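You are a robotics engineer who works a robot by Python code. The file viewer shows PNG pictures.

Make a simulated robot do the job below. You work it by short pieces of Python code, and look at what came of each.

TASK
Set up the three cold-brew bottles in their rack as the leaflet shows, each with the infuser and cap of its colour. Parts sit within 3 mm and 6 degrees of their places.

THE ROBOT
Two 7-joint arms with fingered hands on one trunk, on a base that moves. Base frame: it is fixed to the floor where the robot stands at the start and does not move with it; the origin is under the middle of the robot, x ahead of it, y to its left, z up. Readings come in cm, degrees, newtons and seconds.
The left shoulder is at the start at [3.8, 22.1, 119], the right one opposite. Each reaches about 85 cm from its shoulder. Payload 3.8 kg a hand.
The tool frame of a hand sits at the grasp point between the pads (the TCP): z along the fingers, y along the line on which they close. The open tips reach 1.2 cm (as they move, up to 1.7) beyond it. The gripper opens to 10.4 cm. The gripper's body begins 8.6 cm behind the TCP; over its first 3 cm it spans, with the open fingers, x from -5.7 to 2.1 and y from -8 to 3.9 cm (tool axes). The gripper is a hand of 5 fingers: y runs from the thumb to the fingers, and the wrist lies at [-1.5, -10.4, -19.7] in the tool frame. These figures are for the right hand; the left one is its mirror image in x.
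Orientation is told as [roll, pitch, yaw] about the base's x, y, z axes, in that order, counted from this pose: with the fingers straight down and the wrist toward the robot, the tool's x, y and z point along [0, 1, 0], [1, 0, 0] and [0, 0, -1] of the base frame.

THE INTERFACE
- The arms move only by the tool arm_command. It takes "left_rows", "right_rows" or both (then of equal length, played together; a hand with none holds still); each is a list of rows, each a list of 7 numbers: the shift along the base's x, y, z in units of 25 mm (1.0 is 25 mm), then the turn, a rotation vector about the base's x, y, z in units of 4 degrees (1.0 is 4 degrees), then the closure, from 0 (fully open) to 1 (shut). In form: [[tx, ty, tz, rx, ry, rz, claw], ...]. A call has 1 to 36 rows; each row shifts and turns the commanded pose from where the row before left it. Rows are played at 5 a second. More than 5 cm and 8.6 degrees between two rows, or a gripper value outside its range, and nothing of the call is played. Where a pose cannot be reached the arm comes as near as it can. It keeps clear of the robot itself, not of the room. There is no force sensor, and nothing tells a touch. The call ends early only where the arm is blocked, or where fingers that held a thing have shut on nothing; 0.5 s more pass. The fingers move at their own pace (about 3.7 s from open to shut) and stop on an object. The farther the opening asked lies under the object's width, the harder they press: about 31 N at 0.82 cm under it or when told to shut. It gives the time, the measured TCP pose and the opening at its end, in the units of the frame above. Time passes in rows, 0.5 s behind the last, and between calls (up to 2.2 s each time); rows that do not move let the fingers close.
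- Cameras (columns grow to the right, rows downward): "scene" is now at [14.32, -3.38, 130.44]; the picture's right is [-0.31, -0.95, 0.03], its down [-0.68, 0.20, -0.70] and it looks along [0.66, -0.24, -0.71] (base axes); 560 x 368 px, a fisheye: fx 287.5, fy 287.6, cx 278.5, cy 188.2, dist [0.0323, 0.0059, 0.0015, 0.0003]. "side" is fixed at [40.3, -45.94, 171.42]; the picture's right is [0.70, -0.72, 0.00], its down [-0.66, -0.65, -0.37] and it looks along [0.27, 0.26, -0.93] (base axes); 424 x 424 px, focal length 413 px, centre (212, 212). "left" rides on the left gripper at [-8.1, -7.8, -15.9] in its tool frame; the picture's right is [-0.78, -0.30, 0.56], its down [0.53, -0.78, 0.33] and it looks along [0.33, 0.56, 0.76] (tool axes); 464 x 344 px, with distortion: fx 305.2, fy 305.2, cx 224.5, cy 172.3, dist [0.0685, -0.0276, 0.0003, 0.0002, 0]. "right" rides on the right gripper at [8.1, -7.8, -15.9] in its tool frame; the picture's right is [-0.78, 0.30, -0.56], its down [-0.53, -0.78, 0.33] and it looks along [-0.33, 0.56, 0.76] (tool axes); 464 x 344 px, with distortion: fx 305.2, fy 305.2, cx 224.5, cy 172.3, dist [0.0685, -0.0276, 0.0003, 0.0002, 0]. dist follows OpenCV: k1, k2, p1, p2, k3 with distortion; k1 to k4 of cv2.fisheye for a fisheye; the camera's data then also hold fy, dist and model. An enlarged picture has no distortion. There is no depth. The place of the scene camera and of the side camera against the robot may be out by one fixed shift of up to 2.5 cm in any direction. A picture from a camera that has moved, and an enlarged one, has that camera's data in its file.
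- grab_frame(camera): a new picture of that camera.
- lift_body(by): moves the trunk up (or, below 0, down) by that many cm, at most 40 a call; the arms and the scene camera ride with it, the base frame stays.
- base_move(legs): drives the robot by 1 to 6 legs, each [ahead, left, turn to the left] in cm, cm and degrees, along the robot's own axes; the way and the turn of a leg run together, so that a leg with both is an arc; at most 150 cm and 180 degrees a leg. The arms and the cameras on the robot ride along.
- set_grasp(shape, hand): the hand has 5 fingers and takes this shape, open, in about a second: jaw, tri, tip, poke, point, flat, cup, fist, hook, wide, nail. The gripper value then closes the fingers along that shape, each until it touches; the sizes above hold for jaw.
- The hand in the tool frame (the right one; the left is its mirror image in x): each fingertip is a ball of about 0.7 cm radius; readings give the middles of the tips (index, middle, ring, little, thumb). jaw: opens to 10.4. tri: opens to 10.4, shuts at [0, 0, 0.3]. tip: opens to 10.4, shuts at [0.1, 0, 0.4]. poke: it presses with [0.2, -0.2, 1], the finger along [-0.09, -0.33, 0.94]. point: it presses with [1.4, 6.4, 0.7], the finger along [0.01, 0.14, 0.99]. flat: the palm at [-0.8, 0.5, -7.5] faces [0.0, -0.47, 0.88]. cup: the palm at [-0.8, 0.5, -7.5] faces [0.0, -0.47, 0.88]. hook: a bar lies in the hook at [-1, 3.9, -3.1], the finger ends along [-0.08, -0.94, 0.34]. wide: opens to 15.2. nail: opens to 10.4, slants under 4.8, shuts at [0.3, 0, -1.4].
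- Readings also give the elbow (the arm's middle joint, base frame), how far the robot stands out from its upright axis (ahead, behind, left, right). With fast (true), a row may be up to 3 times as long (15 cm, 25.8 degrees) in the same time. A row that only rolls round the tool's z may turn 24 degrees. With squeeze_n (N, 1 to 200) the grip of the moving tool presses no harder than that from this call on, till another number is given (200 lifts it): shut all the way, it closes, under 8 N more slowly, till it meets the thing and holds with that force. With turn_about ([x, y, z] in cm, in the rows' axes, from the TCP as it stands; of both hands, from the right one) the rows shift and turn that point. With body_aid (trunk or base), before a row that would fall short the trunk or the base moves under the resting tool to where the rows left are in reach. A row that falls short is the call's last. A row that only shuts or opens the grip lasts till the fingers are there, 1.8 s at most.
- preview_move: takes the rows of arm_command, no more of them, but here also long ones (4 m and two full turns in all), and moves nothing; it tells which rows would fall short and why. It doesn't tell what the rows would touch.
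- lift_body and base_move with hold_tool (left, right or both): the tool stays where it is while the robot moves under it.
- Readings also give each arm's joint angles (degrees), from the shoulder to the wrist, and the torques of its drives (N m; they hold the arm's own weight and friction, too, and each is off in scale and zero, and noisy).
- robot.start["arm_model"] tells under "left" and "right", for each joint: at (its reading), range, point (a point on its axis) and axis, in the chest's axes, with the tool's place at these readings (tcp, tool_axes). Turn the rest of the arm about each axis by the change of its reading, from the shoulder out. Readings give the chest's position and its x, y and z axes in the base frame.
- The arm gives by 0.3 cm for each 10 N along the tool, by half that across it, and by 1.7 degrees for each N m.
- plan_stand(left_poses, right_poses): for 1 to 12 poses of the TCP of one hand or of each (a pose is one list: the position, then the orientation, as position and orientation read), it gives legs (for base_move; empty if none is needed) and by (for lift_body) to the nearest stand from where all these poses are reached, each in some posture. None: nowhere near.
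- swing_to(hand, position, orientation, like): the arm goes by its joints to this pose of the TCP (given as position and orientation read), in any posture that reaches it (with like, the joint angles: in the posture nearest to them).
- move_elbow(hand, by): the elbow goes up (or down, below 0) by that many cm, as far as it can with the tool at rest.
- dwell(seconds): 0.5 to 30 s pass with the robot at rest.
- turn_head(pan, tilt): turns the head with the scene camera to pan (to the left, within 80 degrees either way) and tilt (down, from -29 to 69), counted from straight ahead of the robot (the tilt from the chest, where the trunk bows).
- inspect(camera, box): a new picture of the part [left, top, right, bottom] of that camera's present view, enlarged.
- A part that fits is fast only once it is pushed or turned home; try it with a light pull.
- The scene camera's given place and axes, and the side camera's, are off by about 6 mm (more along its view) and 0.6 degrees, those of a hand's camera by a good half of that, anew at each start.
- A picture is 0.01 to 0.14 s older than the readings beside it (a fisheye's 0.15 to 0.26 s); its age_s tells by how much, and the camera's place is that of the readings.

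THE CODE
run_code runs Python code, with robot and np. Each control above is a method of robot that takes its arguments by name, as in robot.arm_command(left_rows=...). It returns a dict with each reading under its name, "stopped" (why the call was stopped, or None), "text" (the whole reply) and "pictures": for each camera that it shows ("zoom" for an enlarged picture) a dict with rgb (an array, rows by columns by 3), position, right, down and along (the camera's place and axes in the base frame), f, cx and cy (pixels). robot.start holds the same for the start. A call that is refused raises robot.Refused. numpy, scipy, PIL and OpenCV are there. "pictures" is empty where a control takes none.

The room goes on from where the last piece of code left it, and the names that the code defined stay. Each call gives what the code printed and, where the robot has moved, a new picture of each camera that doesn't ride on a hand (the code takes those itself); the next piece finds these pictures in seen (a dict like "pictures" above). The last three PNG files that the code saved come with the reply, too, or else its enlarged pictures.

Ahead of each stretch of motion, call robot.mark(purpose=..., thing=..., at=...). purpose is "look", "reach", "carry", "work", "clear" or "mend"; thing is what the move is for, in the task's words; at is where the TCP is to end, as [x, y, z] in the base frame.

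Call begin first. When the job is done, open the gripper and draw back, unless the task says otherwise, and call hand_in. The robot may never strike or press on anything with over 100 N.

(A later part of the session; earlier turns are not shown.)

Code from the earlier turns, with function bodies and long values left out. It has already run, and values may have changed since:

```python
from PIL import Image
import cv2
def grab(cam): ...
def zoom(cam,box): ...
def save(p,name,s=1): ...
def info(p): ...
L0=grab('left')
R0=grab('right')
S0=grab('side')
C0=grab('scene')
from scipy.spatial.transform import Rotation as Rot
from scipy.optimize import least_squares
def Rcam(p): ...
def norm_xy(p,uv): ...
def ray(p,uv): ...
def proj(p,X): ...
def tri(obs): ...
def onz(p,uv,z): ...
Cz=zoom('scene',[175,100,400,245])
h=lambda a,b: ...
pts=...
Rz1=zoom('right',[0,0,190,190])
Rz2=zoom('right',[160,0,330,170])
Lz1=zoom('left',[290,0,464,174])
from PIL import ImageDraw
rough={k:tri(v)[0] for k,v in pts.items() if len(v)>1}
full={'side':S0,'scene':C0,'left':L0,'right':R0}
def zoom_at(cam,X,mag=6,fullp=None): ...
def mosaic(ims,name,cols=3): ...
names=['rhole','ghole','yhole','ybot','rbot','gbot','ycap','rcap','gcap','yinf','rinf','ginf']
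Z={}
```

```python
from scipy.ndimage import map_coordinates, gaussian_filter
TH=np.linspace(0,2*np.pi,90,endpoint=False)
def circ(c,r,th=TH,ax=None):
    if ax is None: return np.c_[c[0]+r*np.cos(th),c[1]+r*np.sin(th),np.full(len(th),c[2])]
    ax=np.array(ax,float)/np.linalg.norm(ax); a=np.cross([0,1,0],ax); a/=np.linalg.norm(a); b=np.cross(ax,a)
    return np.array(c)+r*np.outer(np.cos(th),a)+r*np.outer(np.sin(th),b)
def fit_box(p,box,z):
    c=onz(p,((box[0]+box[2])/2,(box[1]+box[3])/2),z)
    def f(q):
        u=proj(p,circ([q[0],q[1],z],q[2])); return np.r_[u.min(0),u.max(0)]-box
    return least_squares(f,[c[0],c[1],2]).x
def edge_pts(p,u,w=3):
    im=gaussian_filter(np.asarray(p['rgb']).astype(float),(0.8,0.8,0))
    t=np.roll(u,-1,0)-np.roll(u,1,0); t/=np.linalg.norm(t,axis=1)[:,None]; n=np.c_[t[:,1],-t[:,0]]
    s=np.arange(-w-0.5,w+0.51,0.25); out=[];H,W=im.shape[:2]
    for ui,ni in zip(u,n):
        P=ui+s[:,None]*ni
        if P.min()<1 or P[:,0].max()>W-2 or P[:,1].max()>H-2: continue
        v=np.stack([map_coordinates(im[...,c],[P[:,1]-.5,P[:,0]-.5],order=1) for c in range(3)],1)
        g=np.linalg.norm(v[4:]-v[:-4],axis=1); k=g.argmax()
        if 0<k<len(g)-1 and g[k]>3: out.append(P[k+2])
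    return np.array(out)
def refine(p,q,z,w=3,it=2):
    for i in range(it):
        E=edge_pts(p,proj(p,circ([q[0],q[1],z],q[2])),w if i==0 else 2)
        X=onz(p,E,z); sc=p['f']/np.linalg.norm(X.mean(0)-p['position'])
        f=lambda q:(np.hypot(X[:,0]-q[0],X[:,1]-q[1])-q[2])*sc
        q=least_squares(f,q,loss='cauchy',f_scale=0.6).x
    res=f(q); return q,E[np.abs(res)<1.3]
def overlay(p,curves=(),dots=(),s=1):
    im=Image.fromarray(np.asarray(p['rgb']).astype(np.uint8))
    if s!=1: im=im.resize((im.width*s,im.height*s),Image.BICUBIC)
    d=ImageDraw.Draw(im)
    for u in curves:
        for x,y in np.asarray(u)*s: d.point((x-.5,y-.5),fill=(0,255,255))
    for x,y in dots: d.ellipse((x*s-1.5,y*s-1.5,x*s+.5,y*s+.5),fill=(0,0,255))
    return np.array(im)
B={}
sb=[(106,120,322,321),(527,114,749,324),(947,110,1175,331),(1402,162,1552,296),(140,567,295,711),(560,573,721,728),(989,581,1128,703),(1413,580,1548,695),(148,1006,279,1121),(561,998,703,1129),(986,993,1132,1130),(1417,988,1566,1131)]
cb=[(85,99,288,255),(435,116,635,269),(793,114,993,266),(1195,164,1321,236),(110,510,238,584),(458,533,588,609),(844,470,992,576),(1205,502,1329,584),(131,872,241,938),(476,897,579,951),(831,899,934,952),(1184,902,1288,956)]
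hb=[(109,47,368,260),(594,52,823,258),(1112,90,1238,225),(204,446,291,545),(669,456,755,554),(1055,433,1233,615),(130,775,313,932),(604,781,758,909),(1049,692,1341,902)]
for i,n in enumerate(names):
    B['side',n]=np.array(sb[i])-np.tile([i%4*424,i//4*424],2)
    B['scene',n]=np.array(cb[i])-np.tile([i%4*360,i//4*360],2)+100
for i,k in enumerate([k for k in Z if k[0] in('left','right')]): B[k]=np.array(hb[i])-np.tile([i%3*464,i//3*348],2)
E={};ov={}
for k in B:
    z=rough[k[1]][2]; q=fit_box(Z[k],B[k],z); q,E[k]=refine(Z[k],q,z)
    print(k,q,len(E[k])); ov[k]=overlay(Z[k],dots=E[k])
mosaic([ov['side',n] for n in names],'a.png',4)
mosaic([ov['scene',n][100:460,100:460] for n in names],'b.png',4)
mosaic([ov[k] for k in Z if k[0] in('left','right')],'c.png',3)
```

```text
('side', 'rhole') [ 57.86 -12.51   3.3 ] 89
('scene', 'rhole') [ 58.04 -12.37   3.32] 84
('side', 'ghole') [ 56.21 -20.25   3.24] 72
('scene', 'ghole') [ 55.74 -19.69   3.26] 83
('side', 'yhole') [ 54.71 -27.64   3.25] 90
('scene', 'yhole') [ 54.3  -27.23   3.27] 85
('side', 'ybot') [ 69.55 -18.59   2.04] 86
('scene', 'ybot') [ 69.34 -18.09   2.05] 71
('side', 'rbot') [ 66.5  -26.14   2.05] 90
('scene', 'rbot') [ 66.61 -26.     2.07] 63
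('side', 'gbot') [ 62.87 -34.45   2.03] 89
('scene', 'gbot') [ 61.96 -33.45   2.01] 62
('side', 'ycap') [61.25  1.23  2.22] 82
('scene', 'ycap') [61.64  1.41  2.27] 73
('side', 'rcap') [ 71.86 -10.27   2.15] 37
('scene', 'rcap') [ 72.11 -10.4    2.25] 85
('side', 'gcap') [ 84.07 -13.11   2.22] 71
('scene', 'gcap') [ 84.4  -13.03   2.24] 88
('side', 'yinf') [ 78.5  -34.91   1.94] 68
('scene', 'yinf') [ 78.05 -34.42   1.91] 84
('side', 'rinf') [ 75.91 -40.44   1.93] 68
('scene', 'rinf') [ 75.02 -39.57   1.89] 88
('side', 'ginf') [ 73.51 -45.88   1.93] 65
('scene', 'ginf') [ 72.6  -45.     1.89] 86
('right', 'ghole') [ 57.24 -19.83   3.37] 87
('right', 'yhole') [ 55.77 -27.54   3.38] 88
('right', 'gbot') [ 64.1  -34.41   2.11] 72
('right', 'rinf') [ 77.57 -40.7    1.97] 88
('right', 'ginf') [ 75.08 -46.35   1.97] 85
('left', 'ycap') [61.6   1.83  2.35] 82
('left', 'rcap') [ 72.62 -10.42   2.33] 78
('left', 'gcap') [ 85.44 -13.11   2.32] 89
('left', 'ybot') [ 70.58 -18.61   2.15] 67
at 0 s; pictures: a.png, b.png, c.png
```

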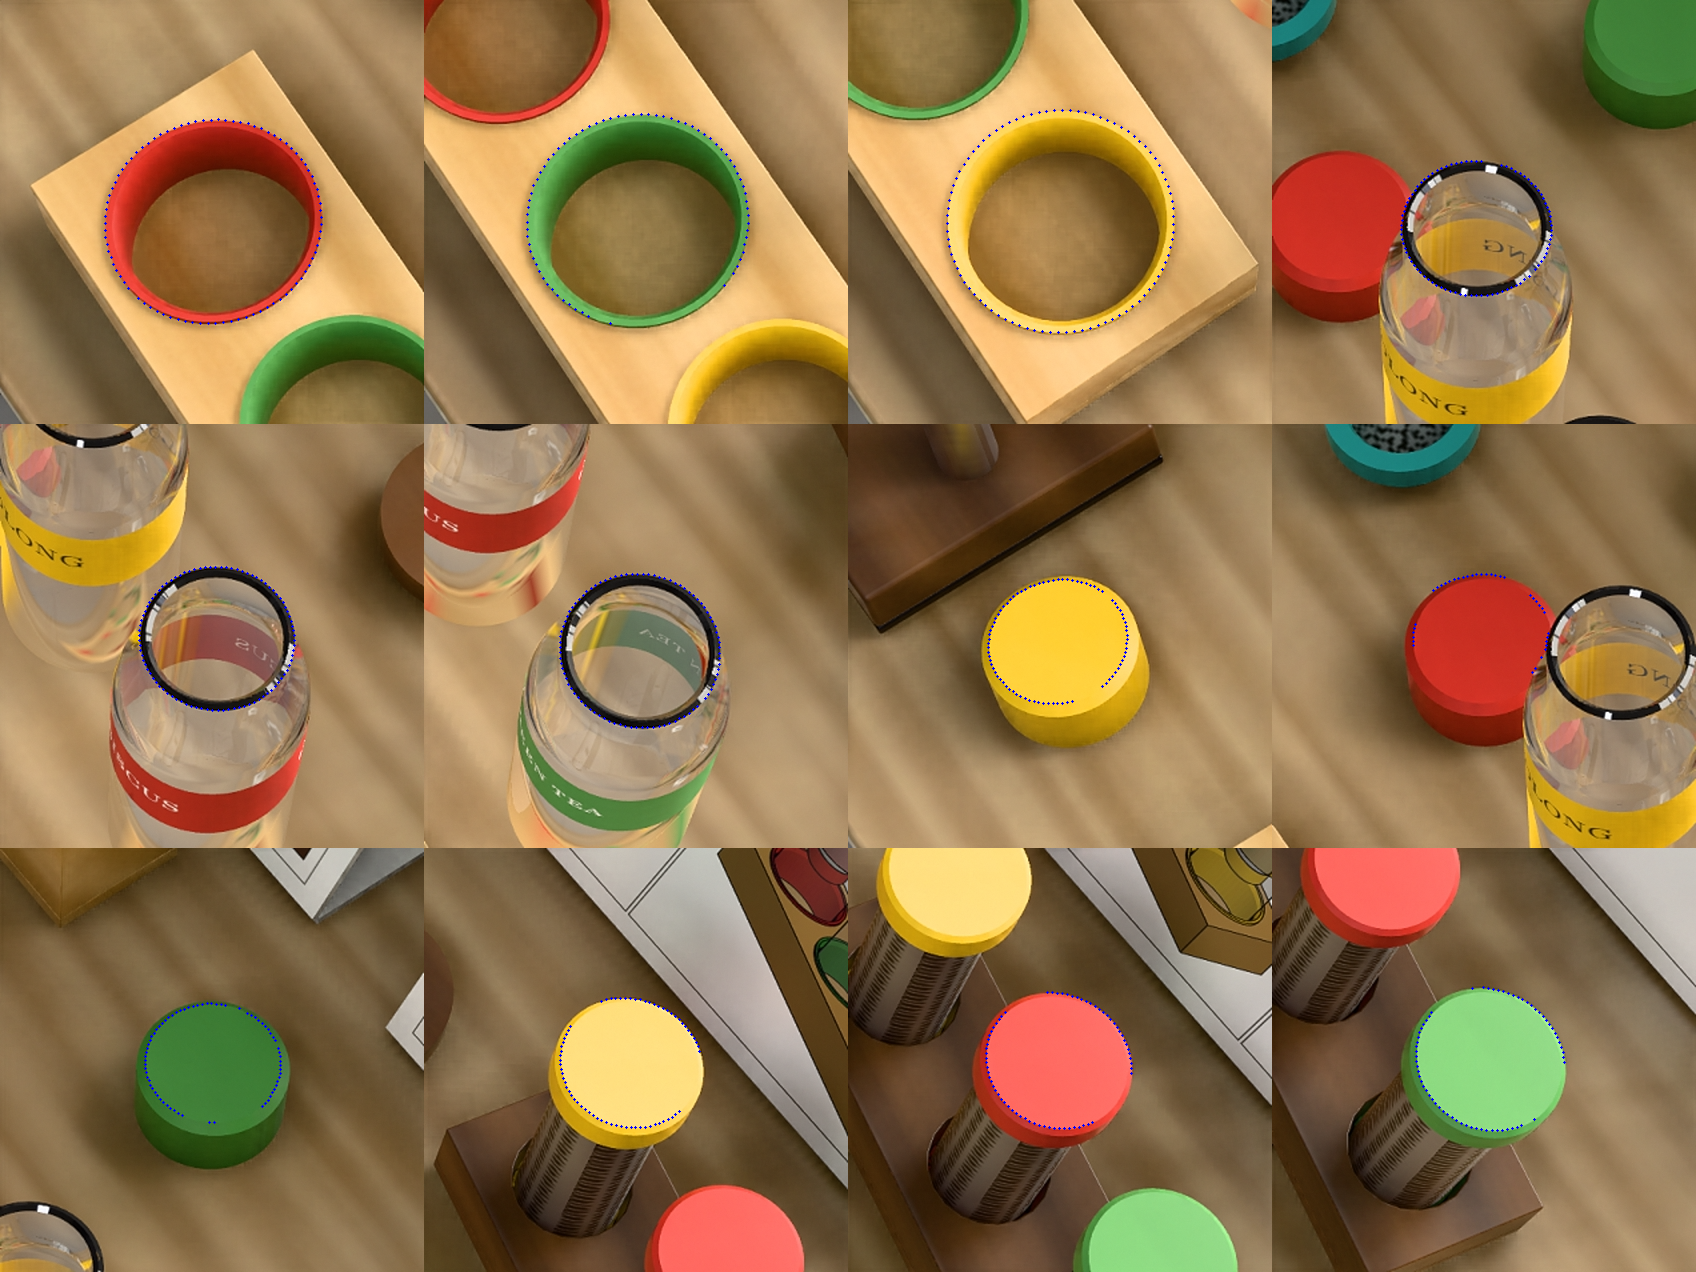

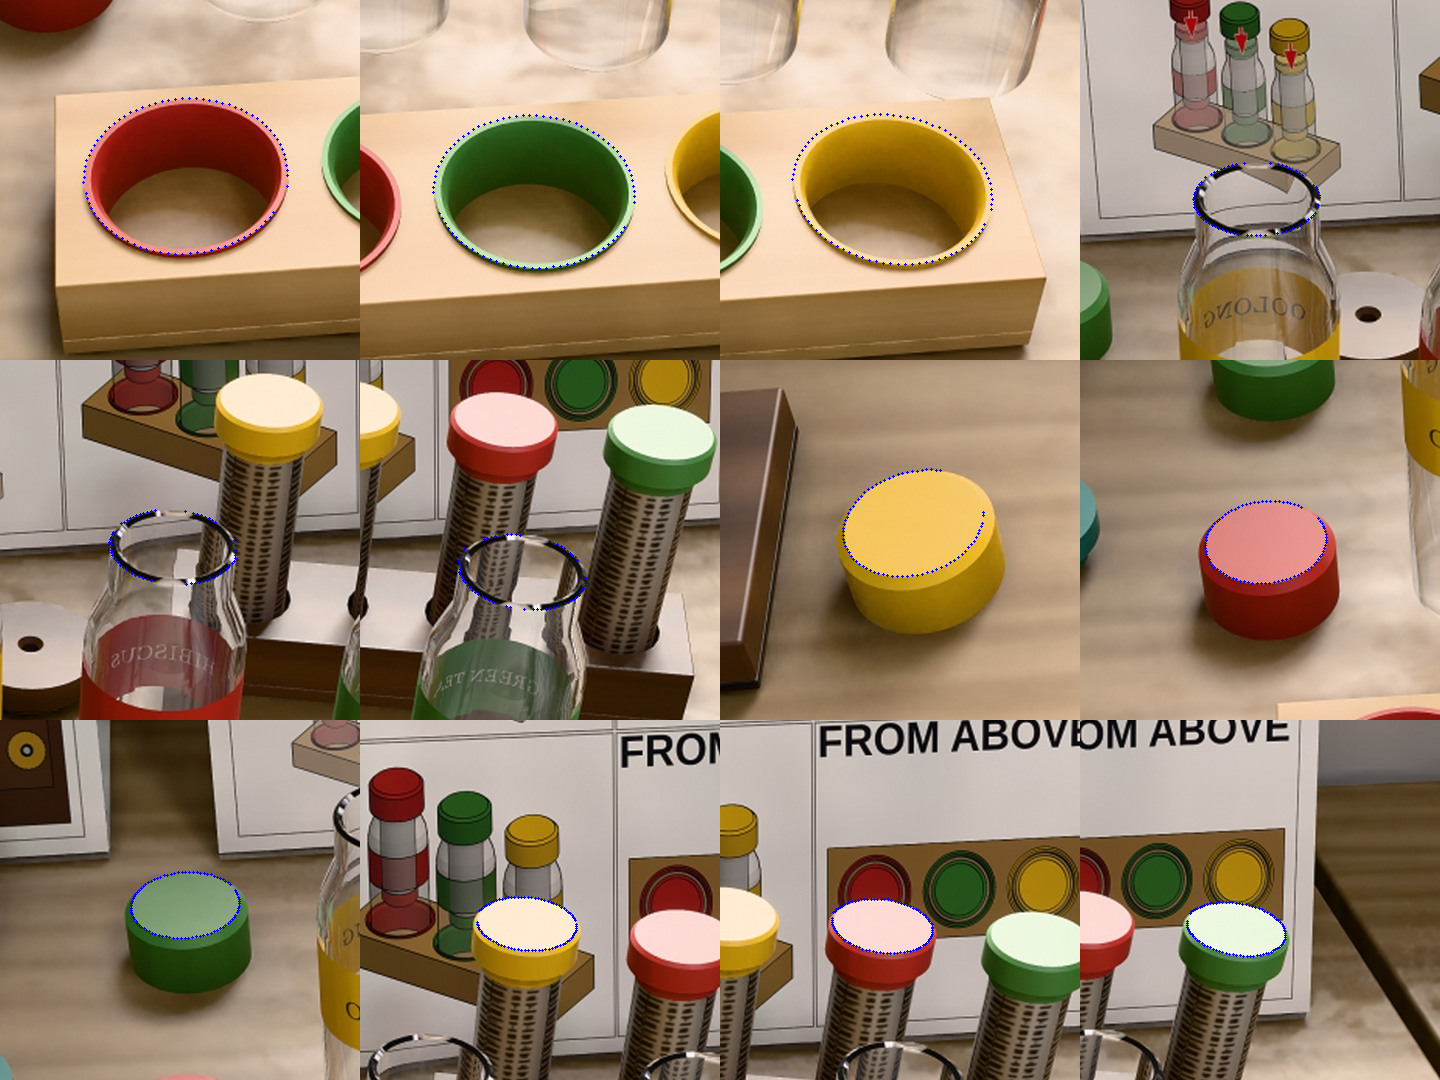

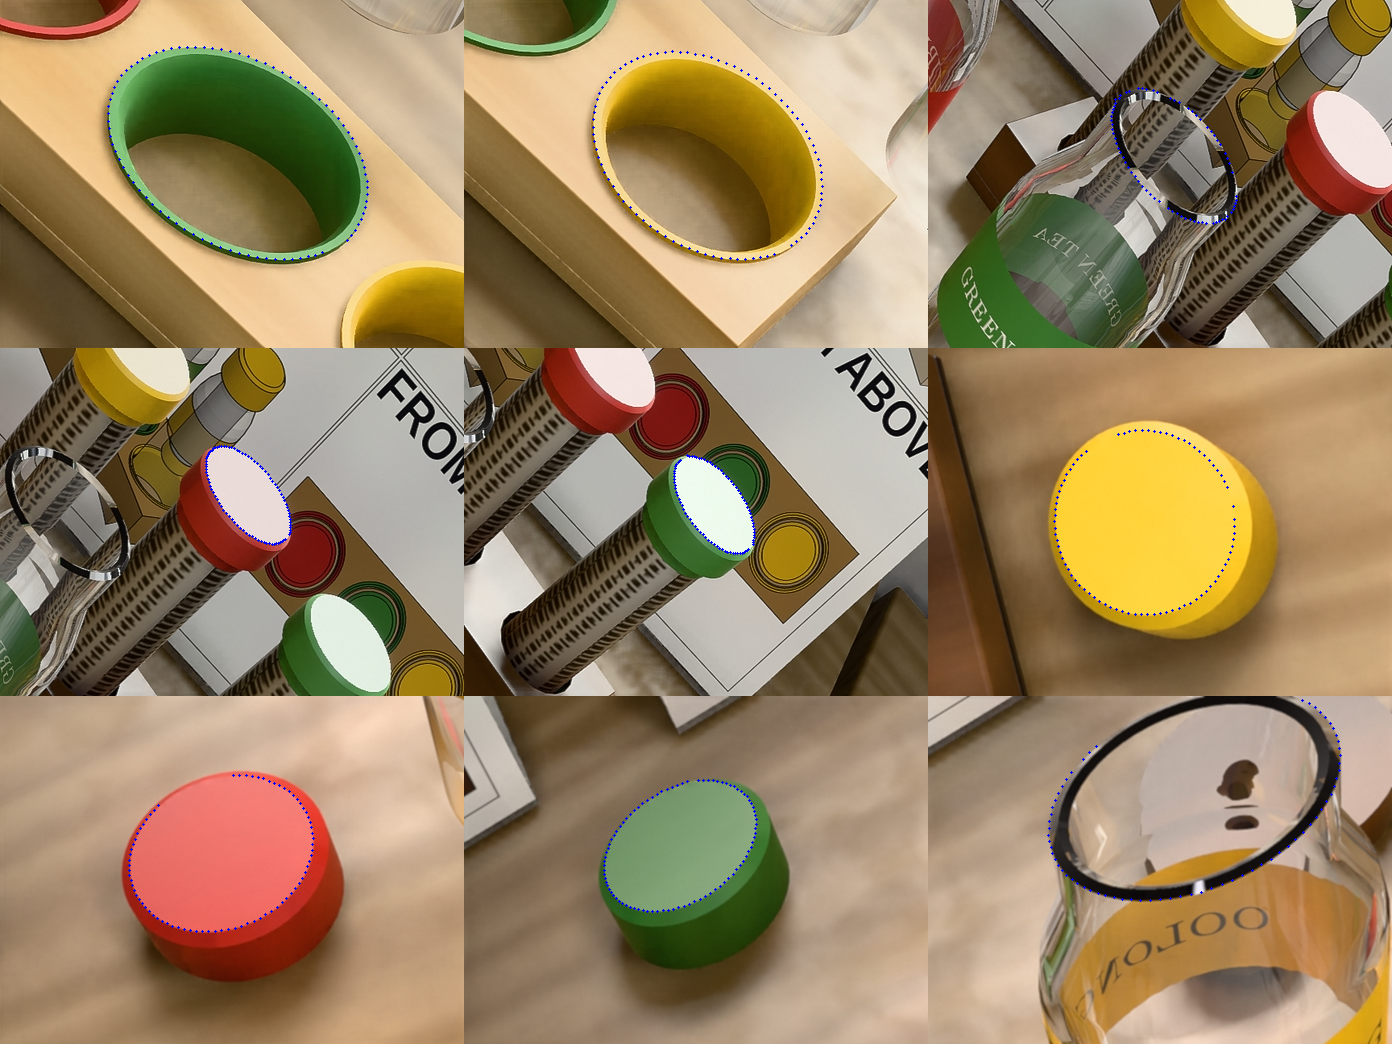

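```python
CAL={c:np.zeros(6) for c in('side','scene','left','right')}
def cor(p,cal=None,cam=None):
    c=CAL[cam or p['cam']] if cal is None else cal
    R=Rcam(p); q=dict(p); q['position']=np.array(p['position'])+R@c[:3]
    R2=R@Rot.from_rotvec(np.radians(c[3:6])).as_matrix()
    q['right'],q['down'],q['along']=R2.T; return q
for c,p in full.items(): p['cam']=c
cams=['side','scene','left','right']
grp=lambda n:n[1:]
G=['hole','bot','cap','inf']
use=[k for k in E if k!=('side','rcap')]
def unpack(x):
    cal={c:x[6*i:6*i+6] for i,c in enumerate(cams)}
    zr={g:x[24+2*i:26+2*i] for i,g in enumerate(G)}
    xy={n:x[32+2*i:34+2*i] for i,n in enumerate(names)}
    return cal,zr,xy
def cres(p,Ek,c,r):
    X=onz(p,Ek,c[2]); d=X[:,:2]-c[:2]; th=np.arctan2(d[:,1],d[:,0])
    u=proj(p,circ(c,r,th)); u2=proj(p,circ(c,r,th+0.01)); t=u2-u; t/=np.linalg.norm(t,axis=1)[:,None]
    return (Ek-u)[:,0]*t[:,1]-(Ek-u)[:,1]*t[:,0]
def F(x,verbose=False):
    cal,zr,xy=unpack(x); out=[]
    for k in use:
        z,r=zr[grp(k[1])]; e=cres(cor(Z[k],cal[k[0]]),E[k],np.r_[xy[k[1]],z],r)
        if verbose: print(k,round(float(np.sqrt((e**2).mean())),2),end='; ')
        out.append(e/0.7*np.sqrt(4/len(e)))
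    for c in cams: out.append(cal[c]/(np.r_[[1.2]*3,[0.5]*3] if c in('side','scene') else np.r_[.25,.25,.4,[0.3]*3]))
    return np.concatenate(out)
x0=np.r_[np.zeros(24),78,3.3,90.3,2.05,76.5,2.25,87,1.93,np.concatenate([rough[n][:2] for n in names])]
sol=least_squares(F,x0); cal,zr,xy=unpack(sol.x); F(sol.x,True)
sd=np.sqrt(np.diag(np.linalg.inv(sol.jac.T@sol.jac)))
print(); print(cal); print(zr); print(xy); print(sd)
CAL.update({c:v.copy() for c,v in cal.items()})
P={n:np.r_[xy[n],zr[grp(n)][0]] for n in names}
# more views
bz=zoom_at('scene',P['rbot']-[0,0,7],6); rz=zoom_at('right',P['gbot']-[0,0,7],3); iz=zoom_at('right',P['ginf']-[0,0,6],4)
lz=zoom('scene',[322,56,358,92]); lz2=zoom('scene',[236,106,272,142]); lz3=zoom('side',[300,158,355,222])
mosaic([bz,rz,iz],'a.png'); mosaic([lz,lz2,lz3],'b.png')
tz=zoom('scene',[60,100,220,260]); tz['cam']='scene'; tz2=zoom('side',[40,30,190,180]); tz2['cam']='side'; mosaic([tz,tz2],'c.png',2)
```

```text
('side', 'rhole') 0.68; ('scene', 'rhole') 0.38; ('side', 'ghole') 0.43; ('scene', 'ghole') 0.3; ('side', 'yhole') 0.3; ('scene', 'yhole') 0.34; ('side', 'ybot') 0.25; ('scene', 'ybot') 0.43; ('side', 'rbot') 0.23; ('scene', 'rbot') 0.43; ('side', 'gbot') 0.27; ('scene', 'gbot') 0.49; ('side', 'ycap') 0.23; ('scene', 'ycap') 0.39; ('scene', 'rcap') 0.24; ('side', 'gcap') 0.35; ('scene', 'gcap') 0.31; ('side', 'yinf') 0.6; ('scene', 'yinf') 0.42; ('side', 'rinf') 0.66; ('scene', 'rinf') 0.44; ('side', 'ginf') 0.65; ('scene', 'ginf') 0.48; ('right', 'ghole') 0.31; ('right', 'yhole') 0.27; ('right', 'gbot') 0.51; ('right', 'rinf') 0.36; ('right', 'ginf') 0.43; ('left', 'ycap') 0.25; ('left', 'rcap') 0.2; ('left', 'gcap') 0.27; ('left', 'ybot') 0.27; 
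{'side': array([ 0.04, -0.92, -1.16, -0.13, -0.2 ,  0.07]), 'scene': array([ 0.2 , -1.02, -0.21,  0.19, -0.09, -0.04]), 'left': array([ 0.13, -0.  , -0.08,  0.24,  0.05, -0.06]), 'right': array([-0.11, -0.05,  0.03,  0.2 , -0.12,  0.06])}
{'hole': array([80.14,  3.25]), 'bot': array([91.71,  2.04]), 'cap': array([78.86,  2.2 ]), 'inf': array([88.53,  1.93])}
{'rhole': array([ 57.65, -12.46]), 'ghole': array([ 56.16, -19.88]), 'yhole': array([ 54.65, -27.3 ]), 'ybot': array([ 69.53, -18.25]), 'rbot': array([ 66.36, -25.88]), 'gbot': array([ 63.06, -34.  ]), 'ycap': array([60.93,  0.99]), 'rcap': array([ 71.34, -10.49]), 'gcap': array([ 83.57, -13.08]), 'yinf': array([ 78.5 , -34.55]), 'rinf': array([ 76.09, -40.04]), 'ginf': array([ 73.69, -45.52])}
[0.37 0.24 0.61 0.1  0.16 0.17 0.23 0.22 0.35 0.09 0.14 0.13 0.22 0.19 0.3  0.13 0.14 0.15 0.19 0.23 0.25 0.14 0.11 0.15 0.49 0.03 0.38 0.02 0.5  0.02 0.42
 0.02 0.32 0.21 0.31 0.2  0.3  0.21 0.42 0.21 0.39 0.21 0.36 0.25 0.35 0.3  0.44 0.23 0.56 0.24 0.51 0.27 0.48 0.3  0.47 0.34]
at 0 s; pictures: a.png, b.png, c.png
```

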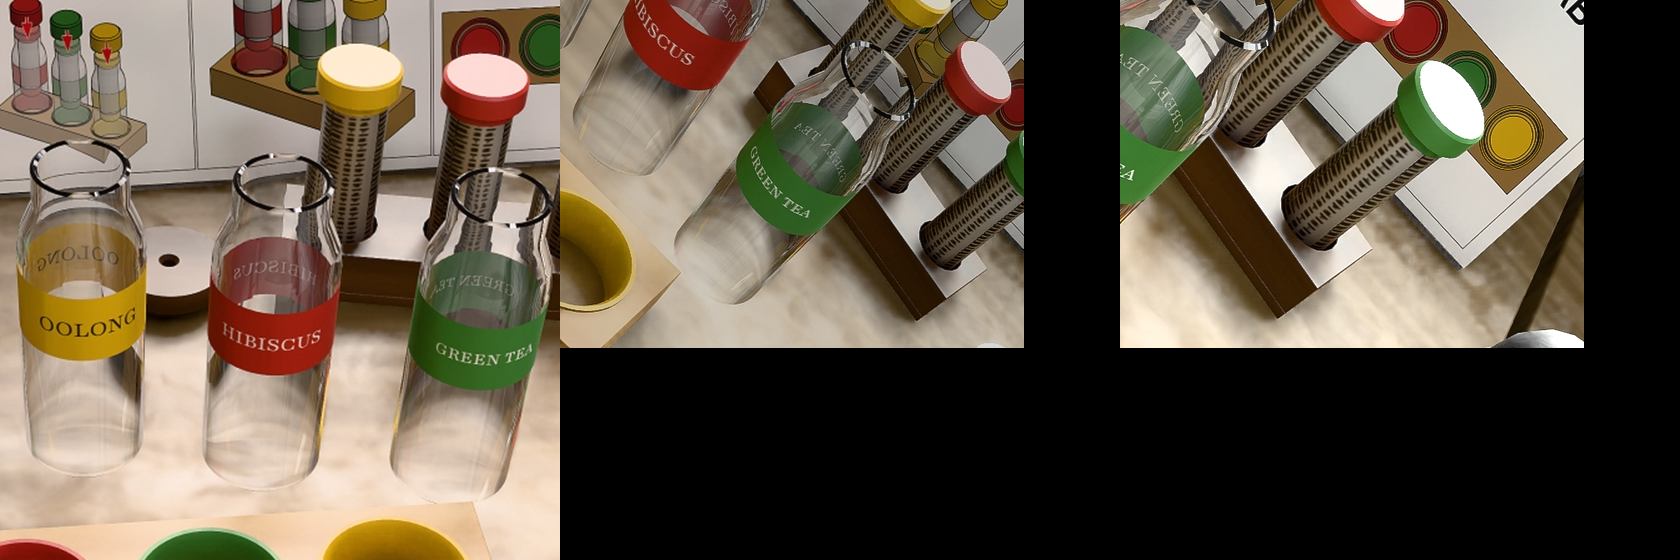

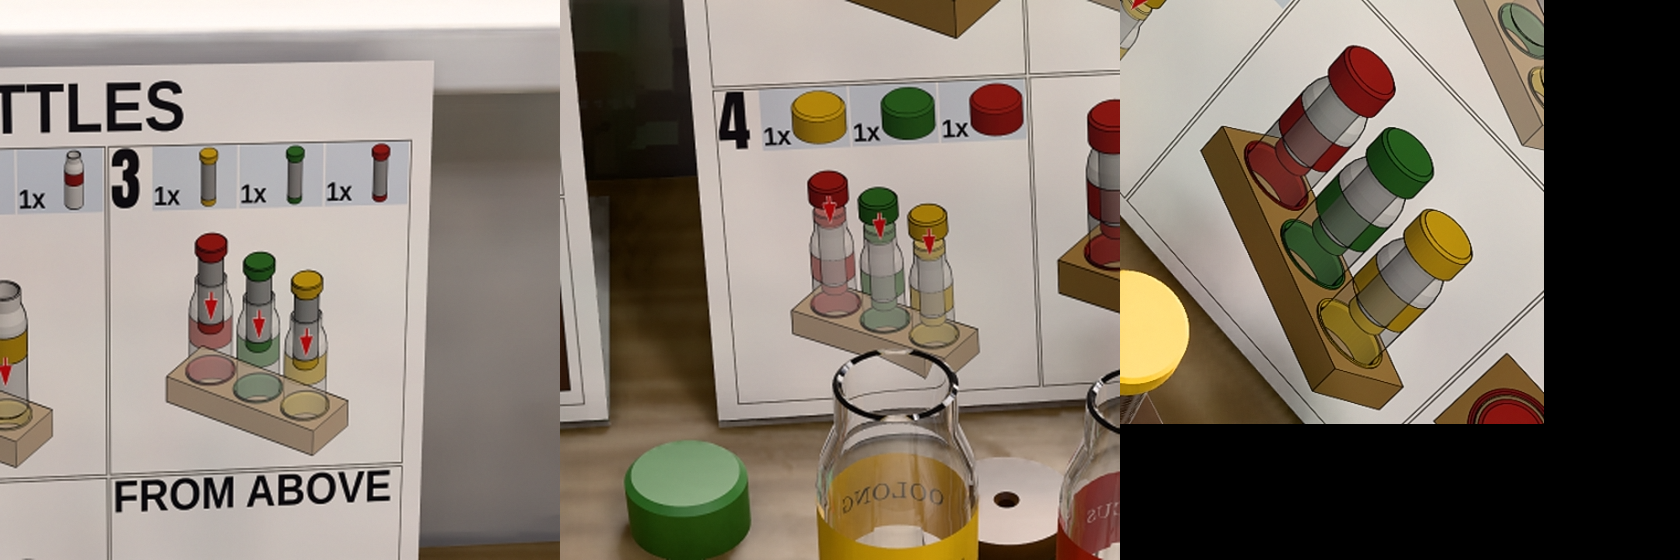

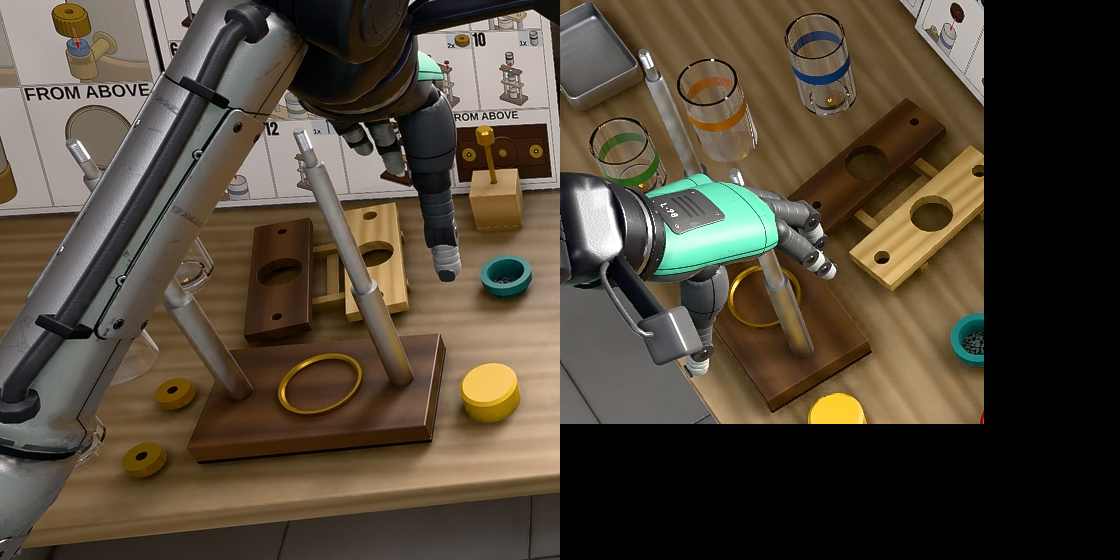

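```python
def on_cyl(p,uv,c,r):
    o,d=ray(p,uv); a=d[0]**2+d[1]**2; e=o[:2]-c[:2]; b=e@d[:2]; cc=e@e-r*r
    t=(-b-np.sqrt(max(b*b-a*cc,0)))/a; return (o+t*d)[2]
def sil(p,uv,c):
    o,d=ray(p,uv); e=np.array(c[:2])-o[:2]; t=e@d[:2]/(d[:2]@d[:2]); X=o+t*d
    return np.array([np.linalg.norm(X[:2]-c[:2]),X[2]])
b=cor(bz)
for uv in [(19,290),(146,290),(21,330),(145,335),(30,195),(131,195),(18,245),(143,245)]: print('ybot sil',uv,sil(b,uv,P['ybot']))
print('bottle bottom',on_cyl(b,(82,476),P['ybot'],2.7),'label',on_cyl(b,(82,310),P['ybot'],2.75),on_cyl(b,(82,361),P['ybot'],2.75))
# hole inner radius
k=('right','ghole'); p=cor(Z[k]); print('inner',refine(p,np.r_[P['ghole'][:2],3.05],P['ghole'][2])[0])
for z in np.arange(76,77.6,0.3):
    X=onz(p,np.array([(200,134),(270,163),(311,210),(150,140)]),z); print(round(z,1),np.hypot(*(X[:,:2]-P['ghole'][:2]).T))
# cap
p=cor(Z['left','rcap']); print('cap',sil(p,(343,175),P['rcap']),sil(p,(135,222),P['rcap']),[on_cyl(p,uv,P['rcap'],2.5) for uv in[(255,283),(235,250)]])
p=cor(Z['scene','rcap']); print('cap',sil(p,(1199-980,580-260),P['rcap']),sil(p,(1338-980,575-260),P['rcap']),[on_cyl(p,uv,P['rcap'],2.5) for uv in[(1272-980,640-260),(1270-980,597-260)]])
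# infuser
p=cor(Z['scene','rinf']); o=np.array([720-100,720-100])
for uv in [(826,942),(937,942),(838,1000),(917,1000),(836,1040),(913,1040)]: print('inf',uv,sil(p,np.array(uv)-o,P['rinf']))
print([on_cyl(p,np.array(uv)-o,P['rinf'],r) for uv,r in[((880,959),2.1),((879,979),2.1),((878,989),1.65)]])
t1=cor(tz);t2=cor(tz2)
print('rod tops',tri([(t1,(299,132)),(t2,(736-560,171))]),tri([(t1,(72,141)),(t2,(645-560,52))]),'rod base',tri([(t1,(401,378)),(t2,(801-560,348))]))
s=cor(S0); c=cor(C0)
print('table edge',onz(s,h(500,802),76),onz(s,h(0,80),76))
print('leaflet bottom',onz(s,h(524,300),76),onz(s,h(742,548),76),'top',tri([(s,h(660,106)),(c,(232,49))]))
print('leaflet2',onz(s,h(503,272),76),tri([(s,h(631,75)),(c,(217,51))]))
print('teal',onz(s,h(377,298),78),'brown',onz(s,h(526,394),77.5),'knob',tri([(s,h(445,203)),(t1,(485,130))]),'basket',onz(s,h(615,624),82))
print('tower base',onz(s,h(298,303),78),onz(s,h(228,345),78))
print('inf stand',[onz(s,h(*uv),79.5) for uv in[(546,431),(613,563),(658,541)]])
```

```text
ybot sil (19, 290) [ 2.72 85.49]
ybot sil (146, 290) [ 2.76 85.42]
ybot sil (21, 330) [ 2.72 83.24]
ybot sil (145, 335) [ 2.75 82.87]
ybot sil (30, 195) [ 2.07 90.43]
ybot sil (131, 195) [ 2.07 90.39]
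ybot sil (18, 245) [ 2.66 87.91]
ybot sil (143, 245) [ 2.6  87.85]
bottle bottom 76.62467716716223 label 86.51669906519854 83.68947150644686
inner [ 56.17 -19.87   3.04]
76.0 [3.87 3.9  3.6  3.53]
76.3 [3.61 3.63 3.38 3.33]
76.6 [3.36 3.37 3.17 3.13]
76.9 [3.1  3.1  2.97 2.95]
77.2 [2.85 2.84 2.78 2.78]
77.5 [2.6  2.57 2.6  2.62]
cap [ 2.47 75.65] [ 2.53 78.23] [np.float64(76.32351563345469), np.float64(78.53043816855629)]
cap [ 2.61 77.46] [ 2.47 76.91] [np.float64(76.29295177039995), np.float64(78.4890751937804)]
inf (826, 942) [ 2.03 87.53]
inf (937, 942) [ 2.12 88.23]
inf (838, 1000) [ 1.21 85.  ]
inf (917, 1000) [ 1.81 85.55]
inf (836, 1040) [ 1.02 83.14]
inf (913, 1040) [ 1.96 83.71]
[np.float64(88.39699573117562), np.float64(87.53098768149823), np.float64(86.79955756948152)]
rod tops (array([ 63.71,   8.31, 103.99]), array([0.02, 0.02])) (array([ 66.01,  21.65, 104.09]), array([0.02, 0.02])) rod base (array([63.34,  8.26, 79.16]), array([0.04, 0.04]))
table edge [ 42.66 -54.54  76.  ] [63.6  67.01 76.  ]
leaflet bottom [ 90.33 -15.55  76.  ] [ 83.1  -56.64  76.  ] top (array([104.89, -18.32, 102.68]), array([0.11, 0.11]))
leaflet2 [ 91.61 -10.59  76.  ] (array([106.18, -13.45, 102.36]), array([0.15, 0.15]))
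teal [76.06 -2.08 78.  ] brown [ 79.58 -25.23  77.5 ] knob (array([87.64, -3.13, 88.03]), array([0.01, 0.01])) basket [ 64.13 -51.11  82.  ]
tower base [68.3   4.84 78.  ] [57.84  6.75 78.  ]
inf stand [array([ 76.78, -30.66,  79.5 ]), array([ 69.92, -46.75,  79.5 ]), array([ 75.5 , -48.84,  79.5 ])]
at 0 s; pictures: none, as the robot has not moved
```

```python
AM=robot.start['arm_model']
R0T=np.array([[0,1,0],[1,0,0],[0,0,-1]],float).T
def Rtool(o): return Rot.from_euler('xyz',o,degrees=True).as_matrix()@R0T
def ori(R): return Rot.from_matrix(R@R0T.T).as_euler('xyz',degrees=True)
def fk(hand,q):
    m=AM[hand]; R=np.eye(3); t=np.zeros(3); ps=[]
    for i in range(7):
        a=np.array(m['axis'][i]);a=a/np.linalg.norm(a);p=np.array(m['point'][i]); ps.append(R@p+t)
        Ri=Rot.from_rotvec(a*np.radians(q[i]-m['at'][i])).as_matrix()
        t=t+R@(p-Ri@p); R=R@Ri
    return R@np.array(m['tcp'])+t,R@np.array(m['tool_axes']).T,np.array(ps)
CA=np.array(robot.start['chest axes']).T
def ik(hand,pos,o,chest,q0,CA=CA):
    pc=CA.T@(np.array(pos)-chest); Rc=CA.T@Rtool(o); rg=np.array(AM[hand]['range']); mid=rg.mean(1); hw=(rg[:,1]-rg[:,0])/2
    def f(q):
        p,R,_=fk(hand,q); return np.r_[p-pc,30*Rot.from_matrix(R@Rc.T).as_rotvec(),0.1*((q-mid)/hw)**3]
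    s=least_squares(f,np.clip(q0,rg[:,0]+.1,rg[:,1]-.1),bounds=(rg[:,0],rg[:,1]),max_nfev=60)
    return s.x,np.linalg.norm(s.fun[:6]),np.minimum(s.x-rg[:,0],rg[:,1]-s.x).min(),CA@fk(hand,s.x)[2][3]+chest
tg={'gcap':P['gcap']-[0,0,1],'ycap':P['ycap']-[0,0,1],'yinf':P['yinf'],'ginfup':P['ginf']+[0,0,17],'yhole':np.r_[P['yhole'][:2],91],'yholeup':np.r_[P['yhole'][:2],106],'rholeup':np.r_[P['rhole'][:2],106]}
for yaw in (0,20):
    r=robot.plan_stand(right_poses=[list(map(float,v))+[0,0,yaw] for v in tg.values()]); print(yaw,r['text'])
for bx,by in((13,0),(16,0),(16,-6)):
  for yaw in (-12,10,30):
    ch=np.array([bx,by,119.3]); print(bx,by,yaw,end=': ')
    for k,v in tg.items():
        q,e,m,el=ik('right',v,[0,0,yaw],ch,AM['right']['at']); print(k,round(e,1),round(m),end=' | ')
    print()
```

```text
0 legs: [[15.0, 7.5, 0.0]]
by: -10.0
20 legs: [[15.0, 0.0, 0.0], [0.0, 0.0, 15.0]]
by: 0.0
13 0 -12: gcap 0.0 29 | ycap 0.0 29 | yinf 0.0 46 | ginfup 0.0 44 | yhole 0.0 8 | yholeup 0.0 7 | rholeup 0.0 16 | 
13 0 10: gcap 0.0 35 | ycap 0.0 39 | yinf 0.0 55 | ginfup 0.0 42 | yhole 0.0 10 | yholeup 0.0 10 | rholeup 0.0 15 | 
13 0 30: gcap 0.0 17 | ycap 0.0 45 | yinf 0.0 49 | ginfup 0.0 38 | yhole 0.0 16 | yholeup 0.0 15 | rholeup 0.0 17 | 
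16 0 -12: gcap 0.0 30 | ycap 0.0 26 | yinf 0.0 45 | ginfup 0.0 42 | yhole 0.0 2 | yholeup 0.0 1 | rholeup 0.0 10 | 
16 0 10: gcap 0.0 37 | ycap 0.0 38 | yinf 0.0 53 | ginfup 0.0 43 | yhole 0.0 5 | yholeup 0.0 4 | rholeup 0.0 9 | 
16 0 30: gcap 0.0 37 | ycap 0.0 39 | yinf 0.0 46 | ginfup 0.0 39 | yhole 0.0 10 | yholeup 0.0 10 | rholeup 0.0 11 | 
16 -6 -12: gcap 0.0 26 | ycap 0.0 24 | yinf 0.0 43 | ginfup 0.0 37 | yhole 0.0 1 | yholeup 0.0 0 | rholeup 0.0 15 | 
16 -6 10: gcap 0.0 35 | ycap 0.0 33 | yinf 0.0 52 | ginfup 0.0 36 | yhole 0.0 2 | yholeup 0.0 1 | rholeup 0.0 13 | 
16 -6 30: gcap 0.0 33 | ycap 0.0 44 | yinf 0.0 49 | ginfup 0.0 35 | yhole 0.0 7 | yholeup 0.0 6 | rholeup 0.0 14 |
at 0 s; pictures: scene, side
```

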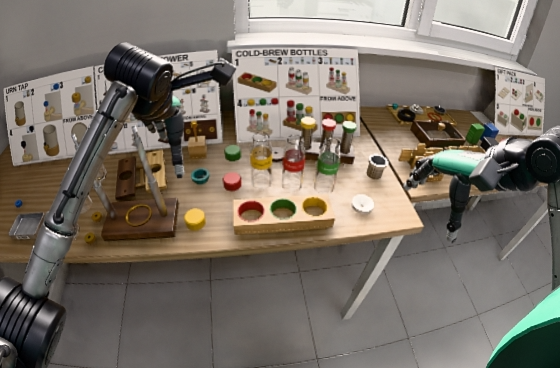

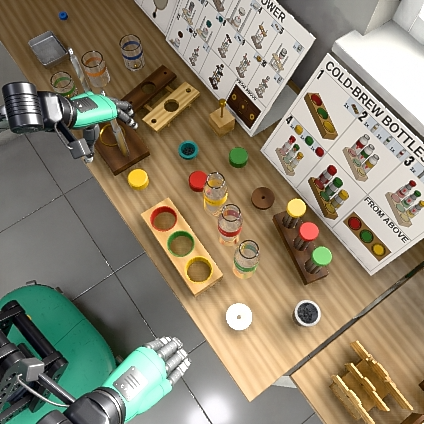

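```python
from scipy.interpolate import BSpline
from scipy.spatial.transform import Slerp
ST=robot.start
CMD={hd:[np.array(ST[hd+'_position'],float),Rtool(ST[hd+'_orientation']),0.0] for hd in('left','right')}
def dense(ps,rad):
    ps=[np.array(p,float) for p in ps]; out=[ps[0]]
    for i in range(1,len(ps)-1):
        a,b,c=ps[i-1],ps[i],ps[i+1]; r=rad[i-1] if np.ndim(rad) else rad
        la,lc=np.linalg.norm(a-b),np.linalg.norm(c-b)
        A=b+(a-b)/la*min(r,la*(1 if i==1 else .5)); C=b+(c-b)/lc*min(r,lc*(1 if i==len(ps)-2 else .5))
        out+=[(1-t)**2*A+2*t*(1-t)*b+t*t*C for t in np.linspace(0,1,16)]
    out.append(ps[-1]); return np.array(out)
def plan(hand,wps,o=None,claw=None,step=2.5,rad=3,n=None,turn=(0,1),cl=(0,1)):
    p0,Ra,c0=CMD[hand]; D=dense([p0]+list(wps),rad); s=np.r_[0,np.cumsum(np.linalg.norm(np.diff(D,axis=0),axis=1))]
    Rb=Ra if o is None else (Rtool(o) if np.ndim(o)==1 else o); rv=Rot.from_matrix(Rb@Ra.T).as_rotvec(degrees=True)
    if n is None: n=int(max(2,np.ceil(1.4*s[-1]/step),np.ceil(1.5*np.linalg.norm(rv)/7.5/(turn[1]-turn[0]))))
    t=(np.arange(n)+.5)/n; v=np.minimum(1,np.minimum(t,1-t)/0.28); u=np.r_[0,np.cumsum(v)/v.sum()]
    Q=np.stack([np.interp(u*s[-1],s,D[:,k]) for k in range(3)],1)
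    ut=np.clip((u-turn[0])/(turn[1]-turn[0]),0,1); uc=np.clip((u-cl[0])/(cl[1]-cl[0]),0,1)
    c1=c0 if claw is None else claw
    rows=[[float(x) for x in np.r_[(Q[i+1]-Q[i])/2.5,rv*(ut[i+1]-ut[i])/4,np.clip(c0+(c1-c0)*uc[i+1],0,1)]] for i in range(n)]
    return rows,[Q[-1],Rb,c1],Q
def rep(r,hand='right'):
    global ST; ST=r
    print('t',r['time'],'stopped',r['stopped'],'pos',r[hand+'_position'],'ori',r[hand+'_orientation'],'gap',r[hand+'_finger_gap'],'cmd',CMD[hand][0],ori(CMD[hand][1]))
    print('  q',r[hand+'_joint angles'],'tq',r[hand+'_joint torques'],'elbow',r[hand+'_elbow'],'chest',r['chest position'])
def go(hand,wps,kw={},**k):
    rows,end,Q=plan(hand,wps,**k)
    r=robot.arm_command(**{hand+'_rows':rows},**kw); CMD[hand]=end; rep(r,hand)
    if r['stopped']: print(r['text']); raise RuntimeError('stopped')
    return r
def mark(pu,th,at): robot.mark(purpose=pu,thing=th,at=[float(a) for a in at])
rows,end,Q=plan('left',[(44,1,100.1),(34,26,100)],rad=10,step=3.5)
print(robot.preview_move(left_rows=rows)['text'])
mark('clear','left hand, away from the caps and the tower rod',(34,26,100))
go('left',[(44,1,100.1),(34,26,100)],rad=10,step=3.5)
mark('reach','red bottle',(47.1,-36.5,99.2))
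r=robot.base_move(legs=[[13.5,0,0]]); print(r['text'])
r=robot.set_grasp(shape='tri',hand='right'); print(r['text']); ST=r
```

```text
left hand would fall short: row 11, 12, 13, 14, 15 (row 11: joint 4 at its end (1 is at the shoulder); short by 2.7 cm and 0.0 degrees; the last pose is in reach with the trunk moved by 15.0 cm; with body_aid the robot looks for a place from which the rows are in reach)
left fingertips at the last pose, as now bent (base frame): [[39.8, 25.5, 99.7], [39.9, 27.2, 99.6], [40.0, 28.9, 100.0], [39.7, 30.4, 101.9], [28.1, 26.1, 99.8]]
t 2.7 stopped None pos [38.58, 14.54, 100.14] ori [-0.1, 0.0, 0.0] gap 10.38 cmd [ 34.  26. 100.] [-0.1  0.   0. ]
  q [44.7, 51.3, -37.9, 144.0, 41.1, -103.9, 62.1] tq [9.33, 2.52, 5.07, 1.56, -0.73, 0.27, -0.14] elbow [18.37, 43.82, 105.23] chest [-0.15, 0.06, 119.25]
time: 4.2
left_position: [52.22, 14.69, 100.04]
left_orientation: [0.0, 0.2, 0.1]
left_finger_gap: 10.38
left_shape: jaw
left_fingertips: [[-0.53, 5.76, 0.27], [1.09, 5.85, 0.41], [2.8, 6.0, -0.01], [4.31, 5.72, -1.93], [-0.02, -5.96, 0.21]]
left_joint angles: [44.8, 51.2, -38.0, 143.9, 41.1, -103.9, 62.0]
left_joint torques: [9.02, 2.62, 5.33, 1.91, -0.68, 0.32, -0.13]
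left_elbow: [31.51, 44.01, 105.28]
right_position: [47.4, -36.42, 99.05]
right_orientation: [0.1, 0.4, 0.3]
right_finger_gap: 10.37
right_shape: jaw
right_fingertips: [[0.56, 5.86, 0.28], [-1.15, 5.9, 0.3], [-2.73, 5.85, -0.03], [-4.35, 5.73, -1.85], [0.01, -5.93, 0.2]]
right_joint angles: [-12.2, 35.6, 41.6, 143.7, 53.6, -98.7, 8.8]
right_joint torques: [3.24, 7.87, 3.46, 3.68, -0.09, 0.72, 0.03]
right_elbow: [12.49, -40.8, 96.66]
trunk travel left (down, up): [-26.5, 19.1]
robot x, y, heading: [13.67, -0.18, -0.2]
stands out: [46.5, 34.2, 50.7, 47.8]
chest position: [13.62, -0.02, 119.27]
chest axes: [[0.9949, 0.0016, -0.1006], [-0.0016, 1.0, 0.0], [0.1006, 0.0001, 0.9949]]
head pan, tilt: [-18.1, 39.9]
time: 5.1
left_position: [51.75, 14.59, 100.18]
left_orientation: [0.0, 0.0, 0.2]
left_finger_gap: 10.38
left_shape: jaw
left_fingertips: [[-0.53, 5.76, 0.27], [1.09, 5.85, 0.41], [2.8, 6.0, -0.01], [4.31, 5.72, -1.93], [-0.02, -5.96, 0.21]]
left_joint angles: [44.7, 51.2, -38.0, 143.9, 41.0, -103.9, 62.0]
left_joint torques: [8.91, 3.05, 5.38, 1.86, -0.78, 0.36, -0.11]
left_elbow: [31.16, 44.03, 105.39]
right_position: [46.96, -36.54, 99.2]
right_orientation: [0.2, 0.2, 0.2]
right_finger_gap: 10.21
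right_shape: tri
right_fingertips: [[0.78, 5.84, 0.29], [-0.82, 5.88, 0.43], [-2.54, -0.66, -5.35], [-3.66, -0.94, -5.63], [0.01, -5.93, 0.2]]
right_joint angles: [-12.2, 35.6, 41.7, 143.8, 53.5, -98.7, 8.7]
right_joint torques: [3.43, 7.53, 3.21, 3.42, -0.11, 0.78, 0.02]
right_elbow: [12.46, -40.38, 96.9]
trunk travel left (down, up): [-26.5, 19.1]
robot x, y, heading: [13.62, -0.18, -0.2]
stands out: [46.1, 34.3, 50.7, 47.8]
chest position: [13.16, 0.01, 119.31]
chest axes: [[0.9953, 0.0015, -0.0972], [-0.0016, 1.0, 0.0], [0.0972, 0.0001, 0.9953]]
head pan, tilt: [-18.1, 39.9]
at 5 s; pictures: scene, side
```

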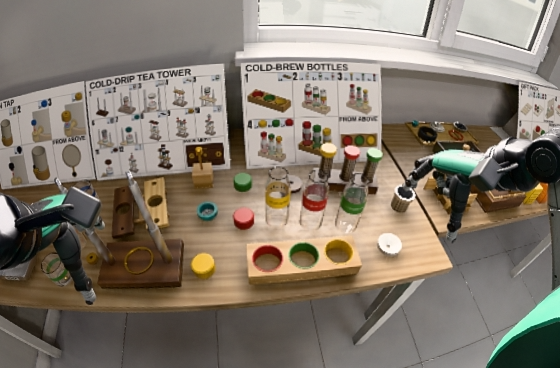

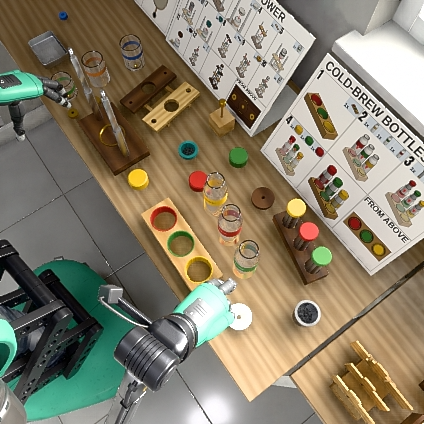

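```python
def sync(hand): CMD[hand][0]=np.array(ST[hand+'_position'],float); CMD[hand][1]=Rtool(ST[hand+'_orientation'])
sync('left'); sync('right')
def go(hand,wps,kw={},check=True,**k):
    rows,end,Q=plan(hand,wps,**k)
    tx=robot.preview_move(**{hand+'_rows':rows})['text']
    if 'would fall short' in tx: print(tx); raise RuntimeError('preview')
    r=robot.arm_command(**{hand+'_rows':rows},**kw); CMD[hand]=end; rep(r,hand)
    if r['stopped'] or (check and np.linalg.norm(np.array(r[hand+'_position'])-end[0])>0.8): print(r['text']); raise RuntimeError('stopped')
    return r
def detect(p,c,r,srch=20,w=3):
    pc=cor(p); im=gaussian_filter(np.asarray(p['rgb']).astype(float),(1,1,0)); gy,gx=np.gradient(im,axis=(0,1)); H,W=im.shape[:2]
    best=(-1,)
    for sc in (0.985,1,1.015):
        u=proj(pc,circ(c,r*sc)); t=np.roll(u,-1,0)-np.roll(u,1,0); t/=np.linalg.norm(t,axis=1)[:,None]
        d=np.stack(np.meshgrid(np.arange(-srch,srch+1),np.arange(-srch,srch+1)),-1).reshape(-1,1,2)
        U=np.floor(u[None]+d).astype(int); ok=(U[...,0]>=0)&(U[...,0]<W)&(U[...,1]>=0)&(U[...,1]<H)
        X=np.clip(U[...,0],0,W-1);Y=np.clip(U[...,1],0,H-1)
        g=np.linalg.norm(gx[Y,X]*t[None,:,1,None]-gy[Y,X]*t[None,:,0,None],axis=2)*ok
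        s=np.sqrt(g).sum(1); k=s.argmax()
        if s[k]>best[0]: best=(s[k],u+d[k],sc)
    X=onz(pc,best[1],c[2]); q,Ek=refine(pc,np.r_[X.mean(0)[:2],r*best[2]],c[2],w=2)
    return q,Ek
def look(cam,ns,mag=None,fn='a.png',cols=4):
    fp=grab(cam); fp['cam']=cam; out=[]; ims=[]; H,W=fp['rgb'].shape[:2]
    for n in ns:
        u=proj(cor(fp),P[n])[0]
        if not(0<u[0]<W and 0<u[1]<H): print(n,'out of view'); continue
        r=zr[grp(n)][1]; ext=np.ptp(proj(cor(fp),circ(P[n],r)),axis=0).max()
        p=zoom_at(cam,P[n],mag or min(8,H/ext/1.5),cor(fp)); q,Ek=detect(p,P[n],r)
        print(cam,n,'seen',q,'diff',q-np.r_[P[n][:2],r],len(Ek)); out.append(dict(p=p,n=n,E=Ek,ep=1)); ims.append(overlay(p,dots=Ek))
    mosaic(ims+[fp['rgb'][:, :ims[0].shape[1]]],fn,cols); return out
o1=look('right',['gbot','rbot','rinf','ginf','yinf','yhole'],fn='a.png')
o2=look('scene',names,fn='b.png',cols=5)
```

```text
right gbot seen [ 62.88 -33.93   2.03] diff [-0.18  0.07 -0.01] 74
right rbot seen [ 66.18 -25.84   2.03] diff [-0.18  0.05 -0.01] 72
right rinf seen [ 75.9  -39.95   1.9 ] diff [-0.19  0.1  -0.03] 88
right ginf seen [ 73.51 -45.41   1.9 ] diff [-0.18  0.11 -0.03] 87
right yinf seen [ 78.31 -34.47   1.9 ] diff [-0.19  0.08 -0.03] 83
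right yhole seen [ 54.55 -27.27   3.24] diff [-0.1   0.03 -0.01] 90
scene rhole seen [ 57.67 -12.46   3.24] diff [ 0.02 -0.   -0.  ] 86
scene ghole seen [ 56.18 -19.89   3.24] diff [ 0.02 -0.01 -0.  ] 86
scene yhole seen [ 54.59 -27.18   3.19] diff [-0.06  0.12 -0.06] 51
scene ybot seen [ 69.51 -18.25   2.02] diff [-0.01 -0.   -0.02] 74
scene rbot seen [ 66.37 -25.87   2.02] diff [ 0.    0.01 -0.02] 75
scene gbot seen [ 63.07 -34.01   2.02] diff [ 0.01 -0.01 -0.02] 73
scene ycap seen [60.99  0.95  2.25] diff [ 0.06 -0.04  0.05] 62
scene rcap seen [ 71.39 -10.51   2.22] diff [ 0.05 -0.02  0.02] 79
scene gcap seen [ 83.61 -13.08   2.2 ] diff [ 0.04 -0.   -0.  ] 90
scene yinf seen [ 78.52 -34.57   1.91] diff [ 0.02 -0.02 -0.02] 84
scene rinf seen [ 76.13 -40.05   1.9 ] diff [ 0.03 -0.01 -0.02] 86
scene ginf seen [ 73.68 -45.55   1.9 ] diff [-0.01 -0.03 -0.02] 90
at 5 s; pictures: a.png
```

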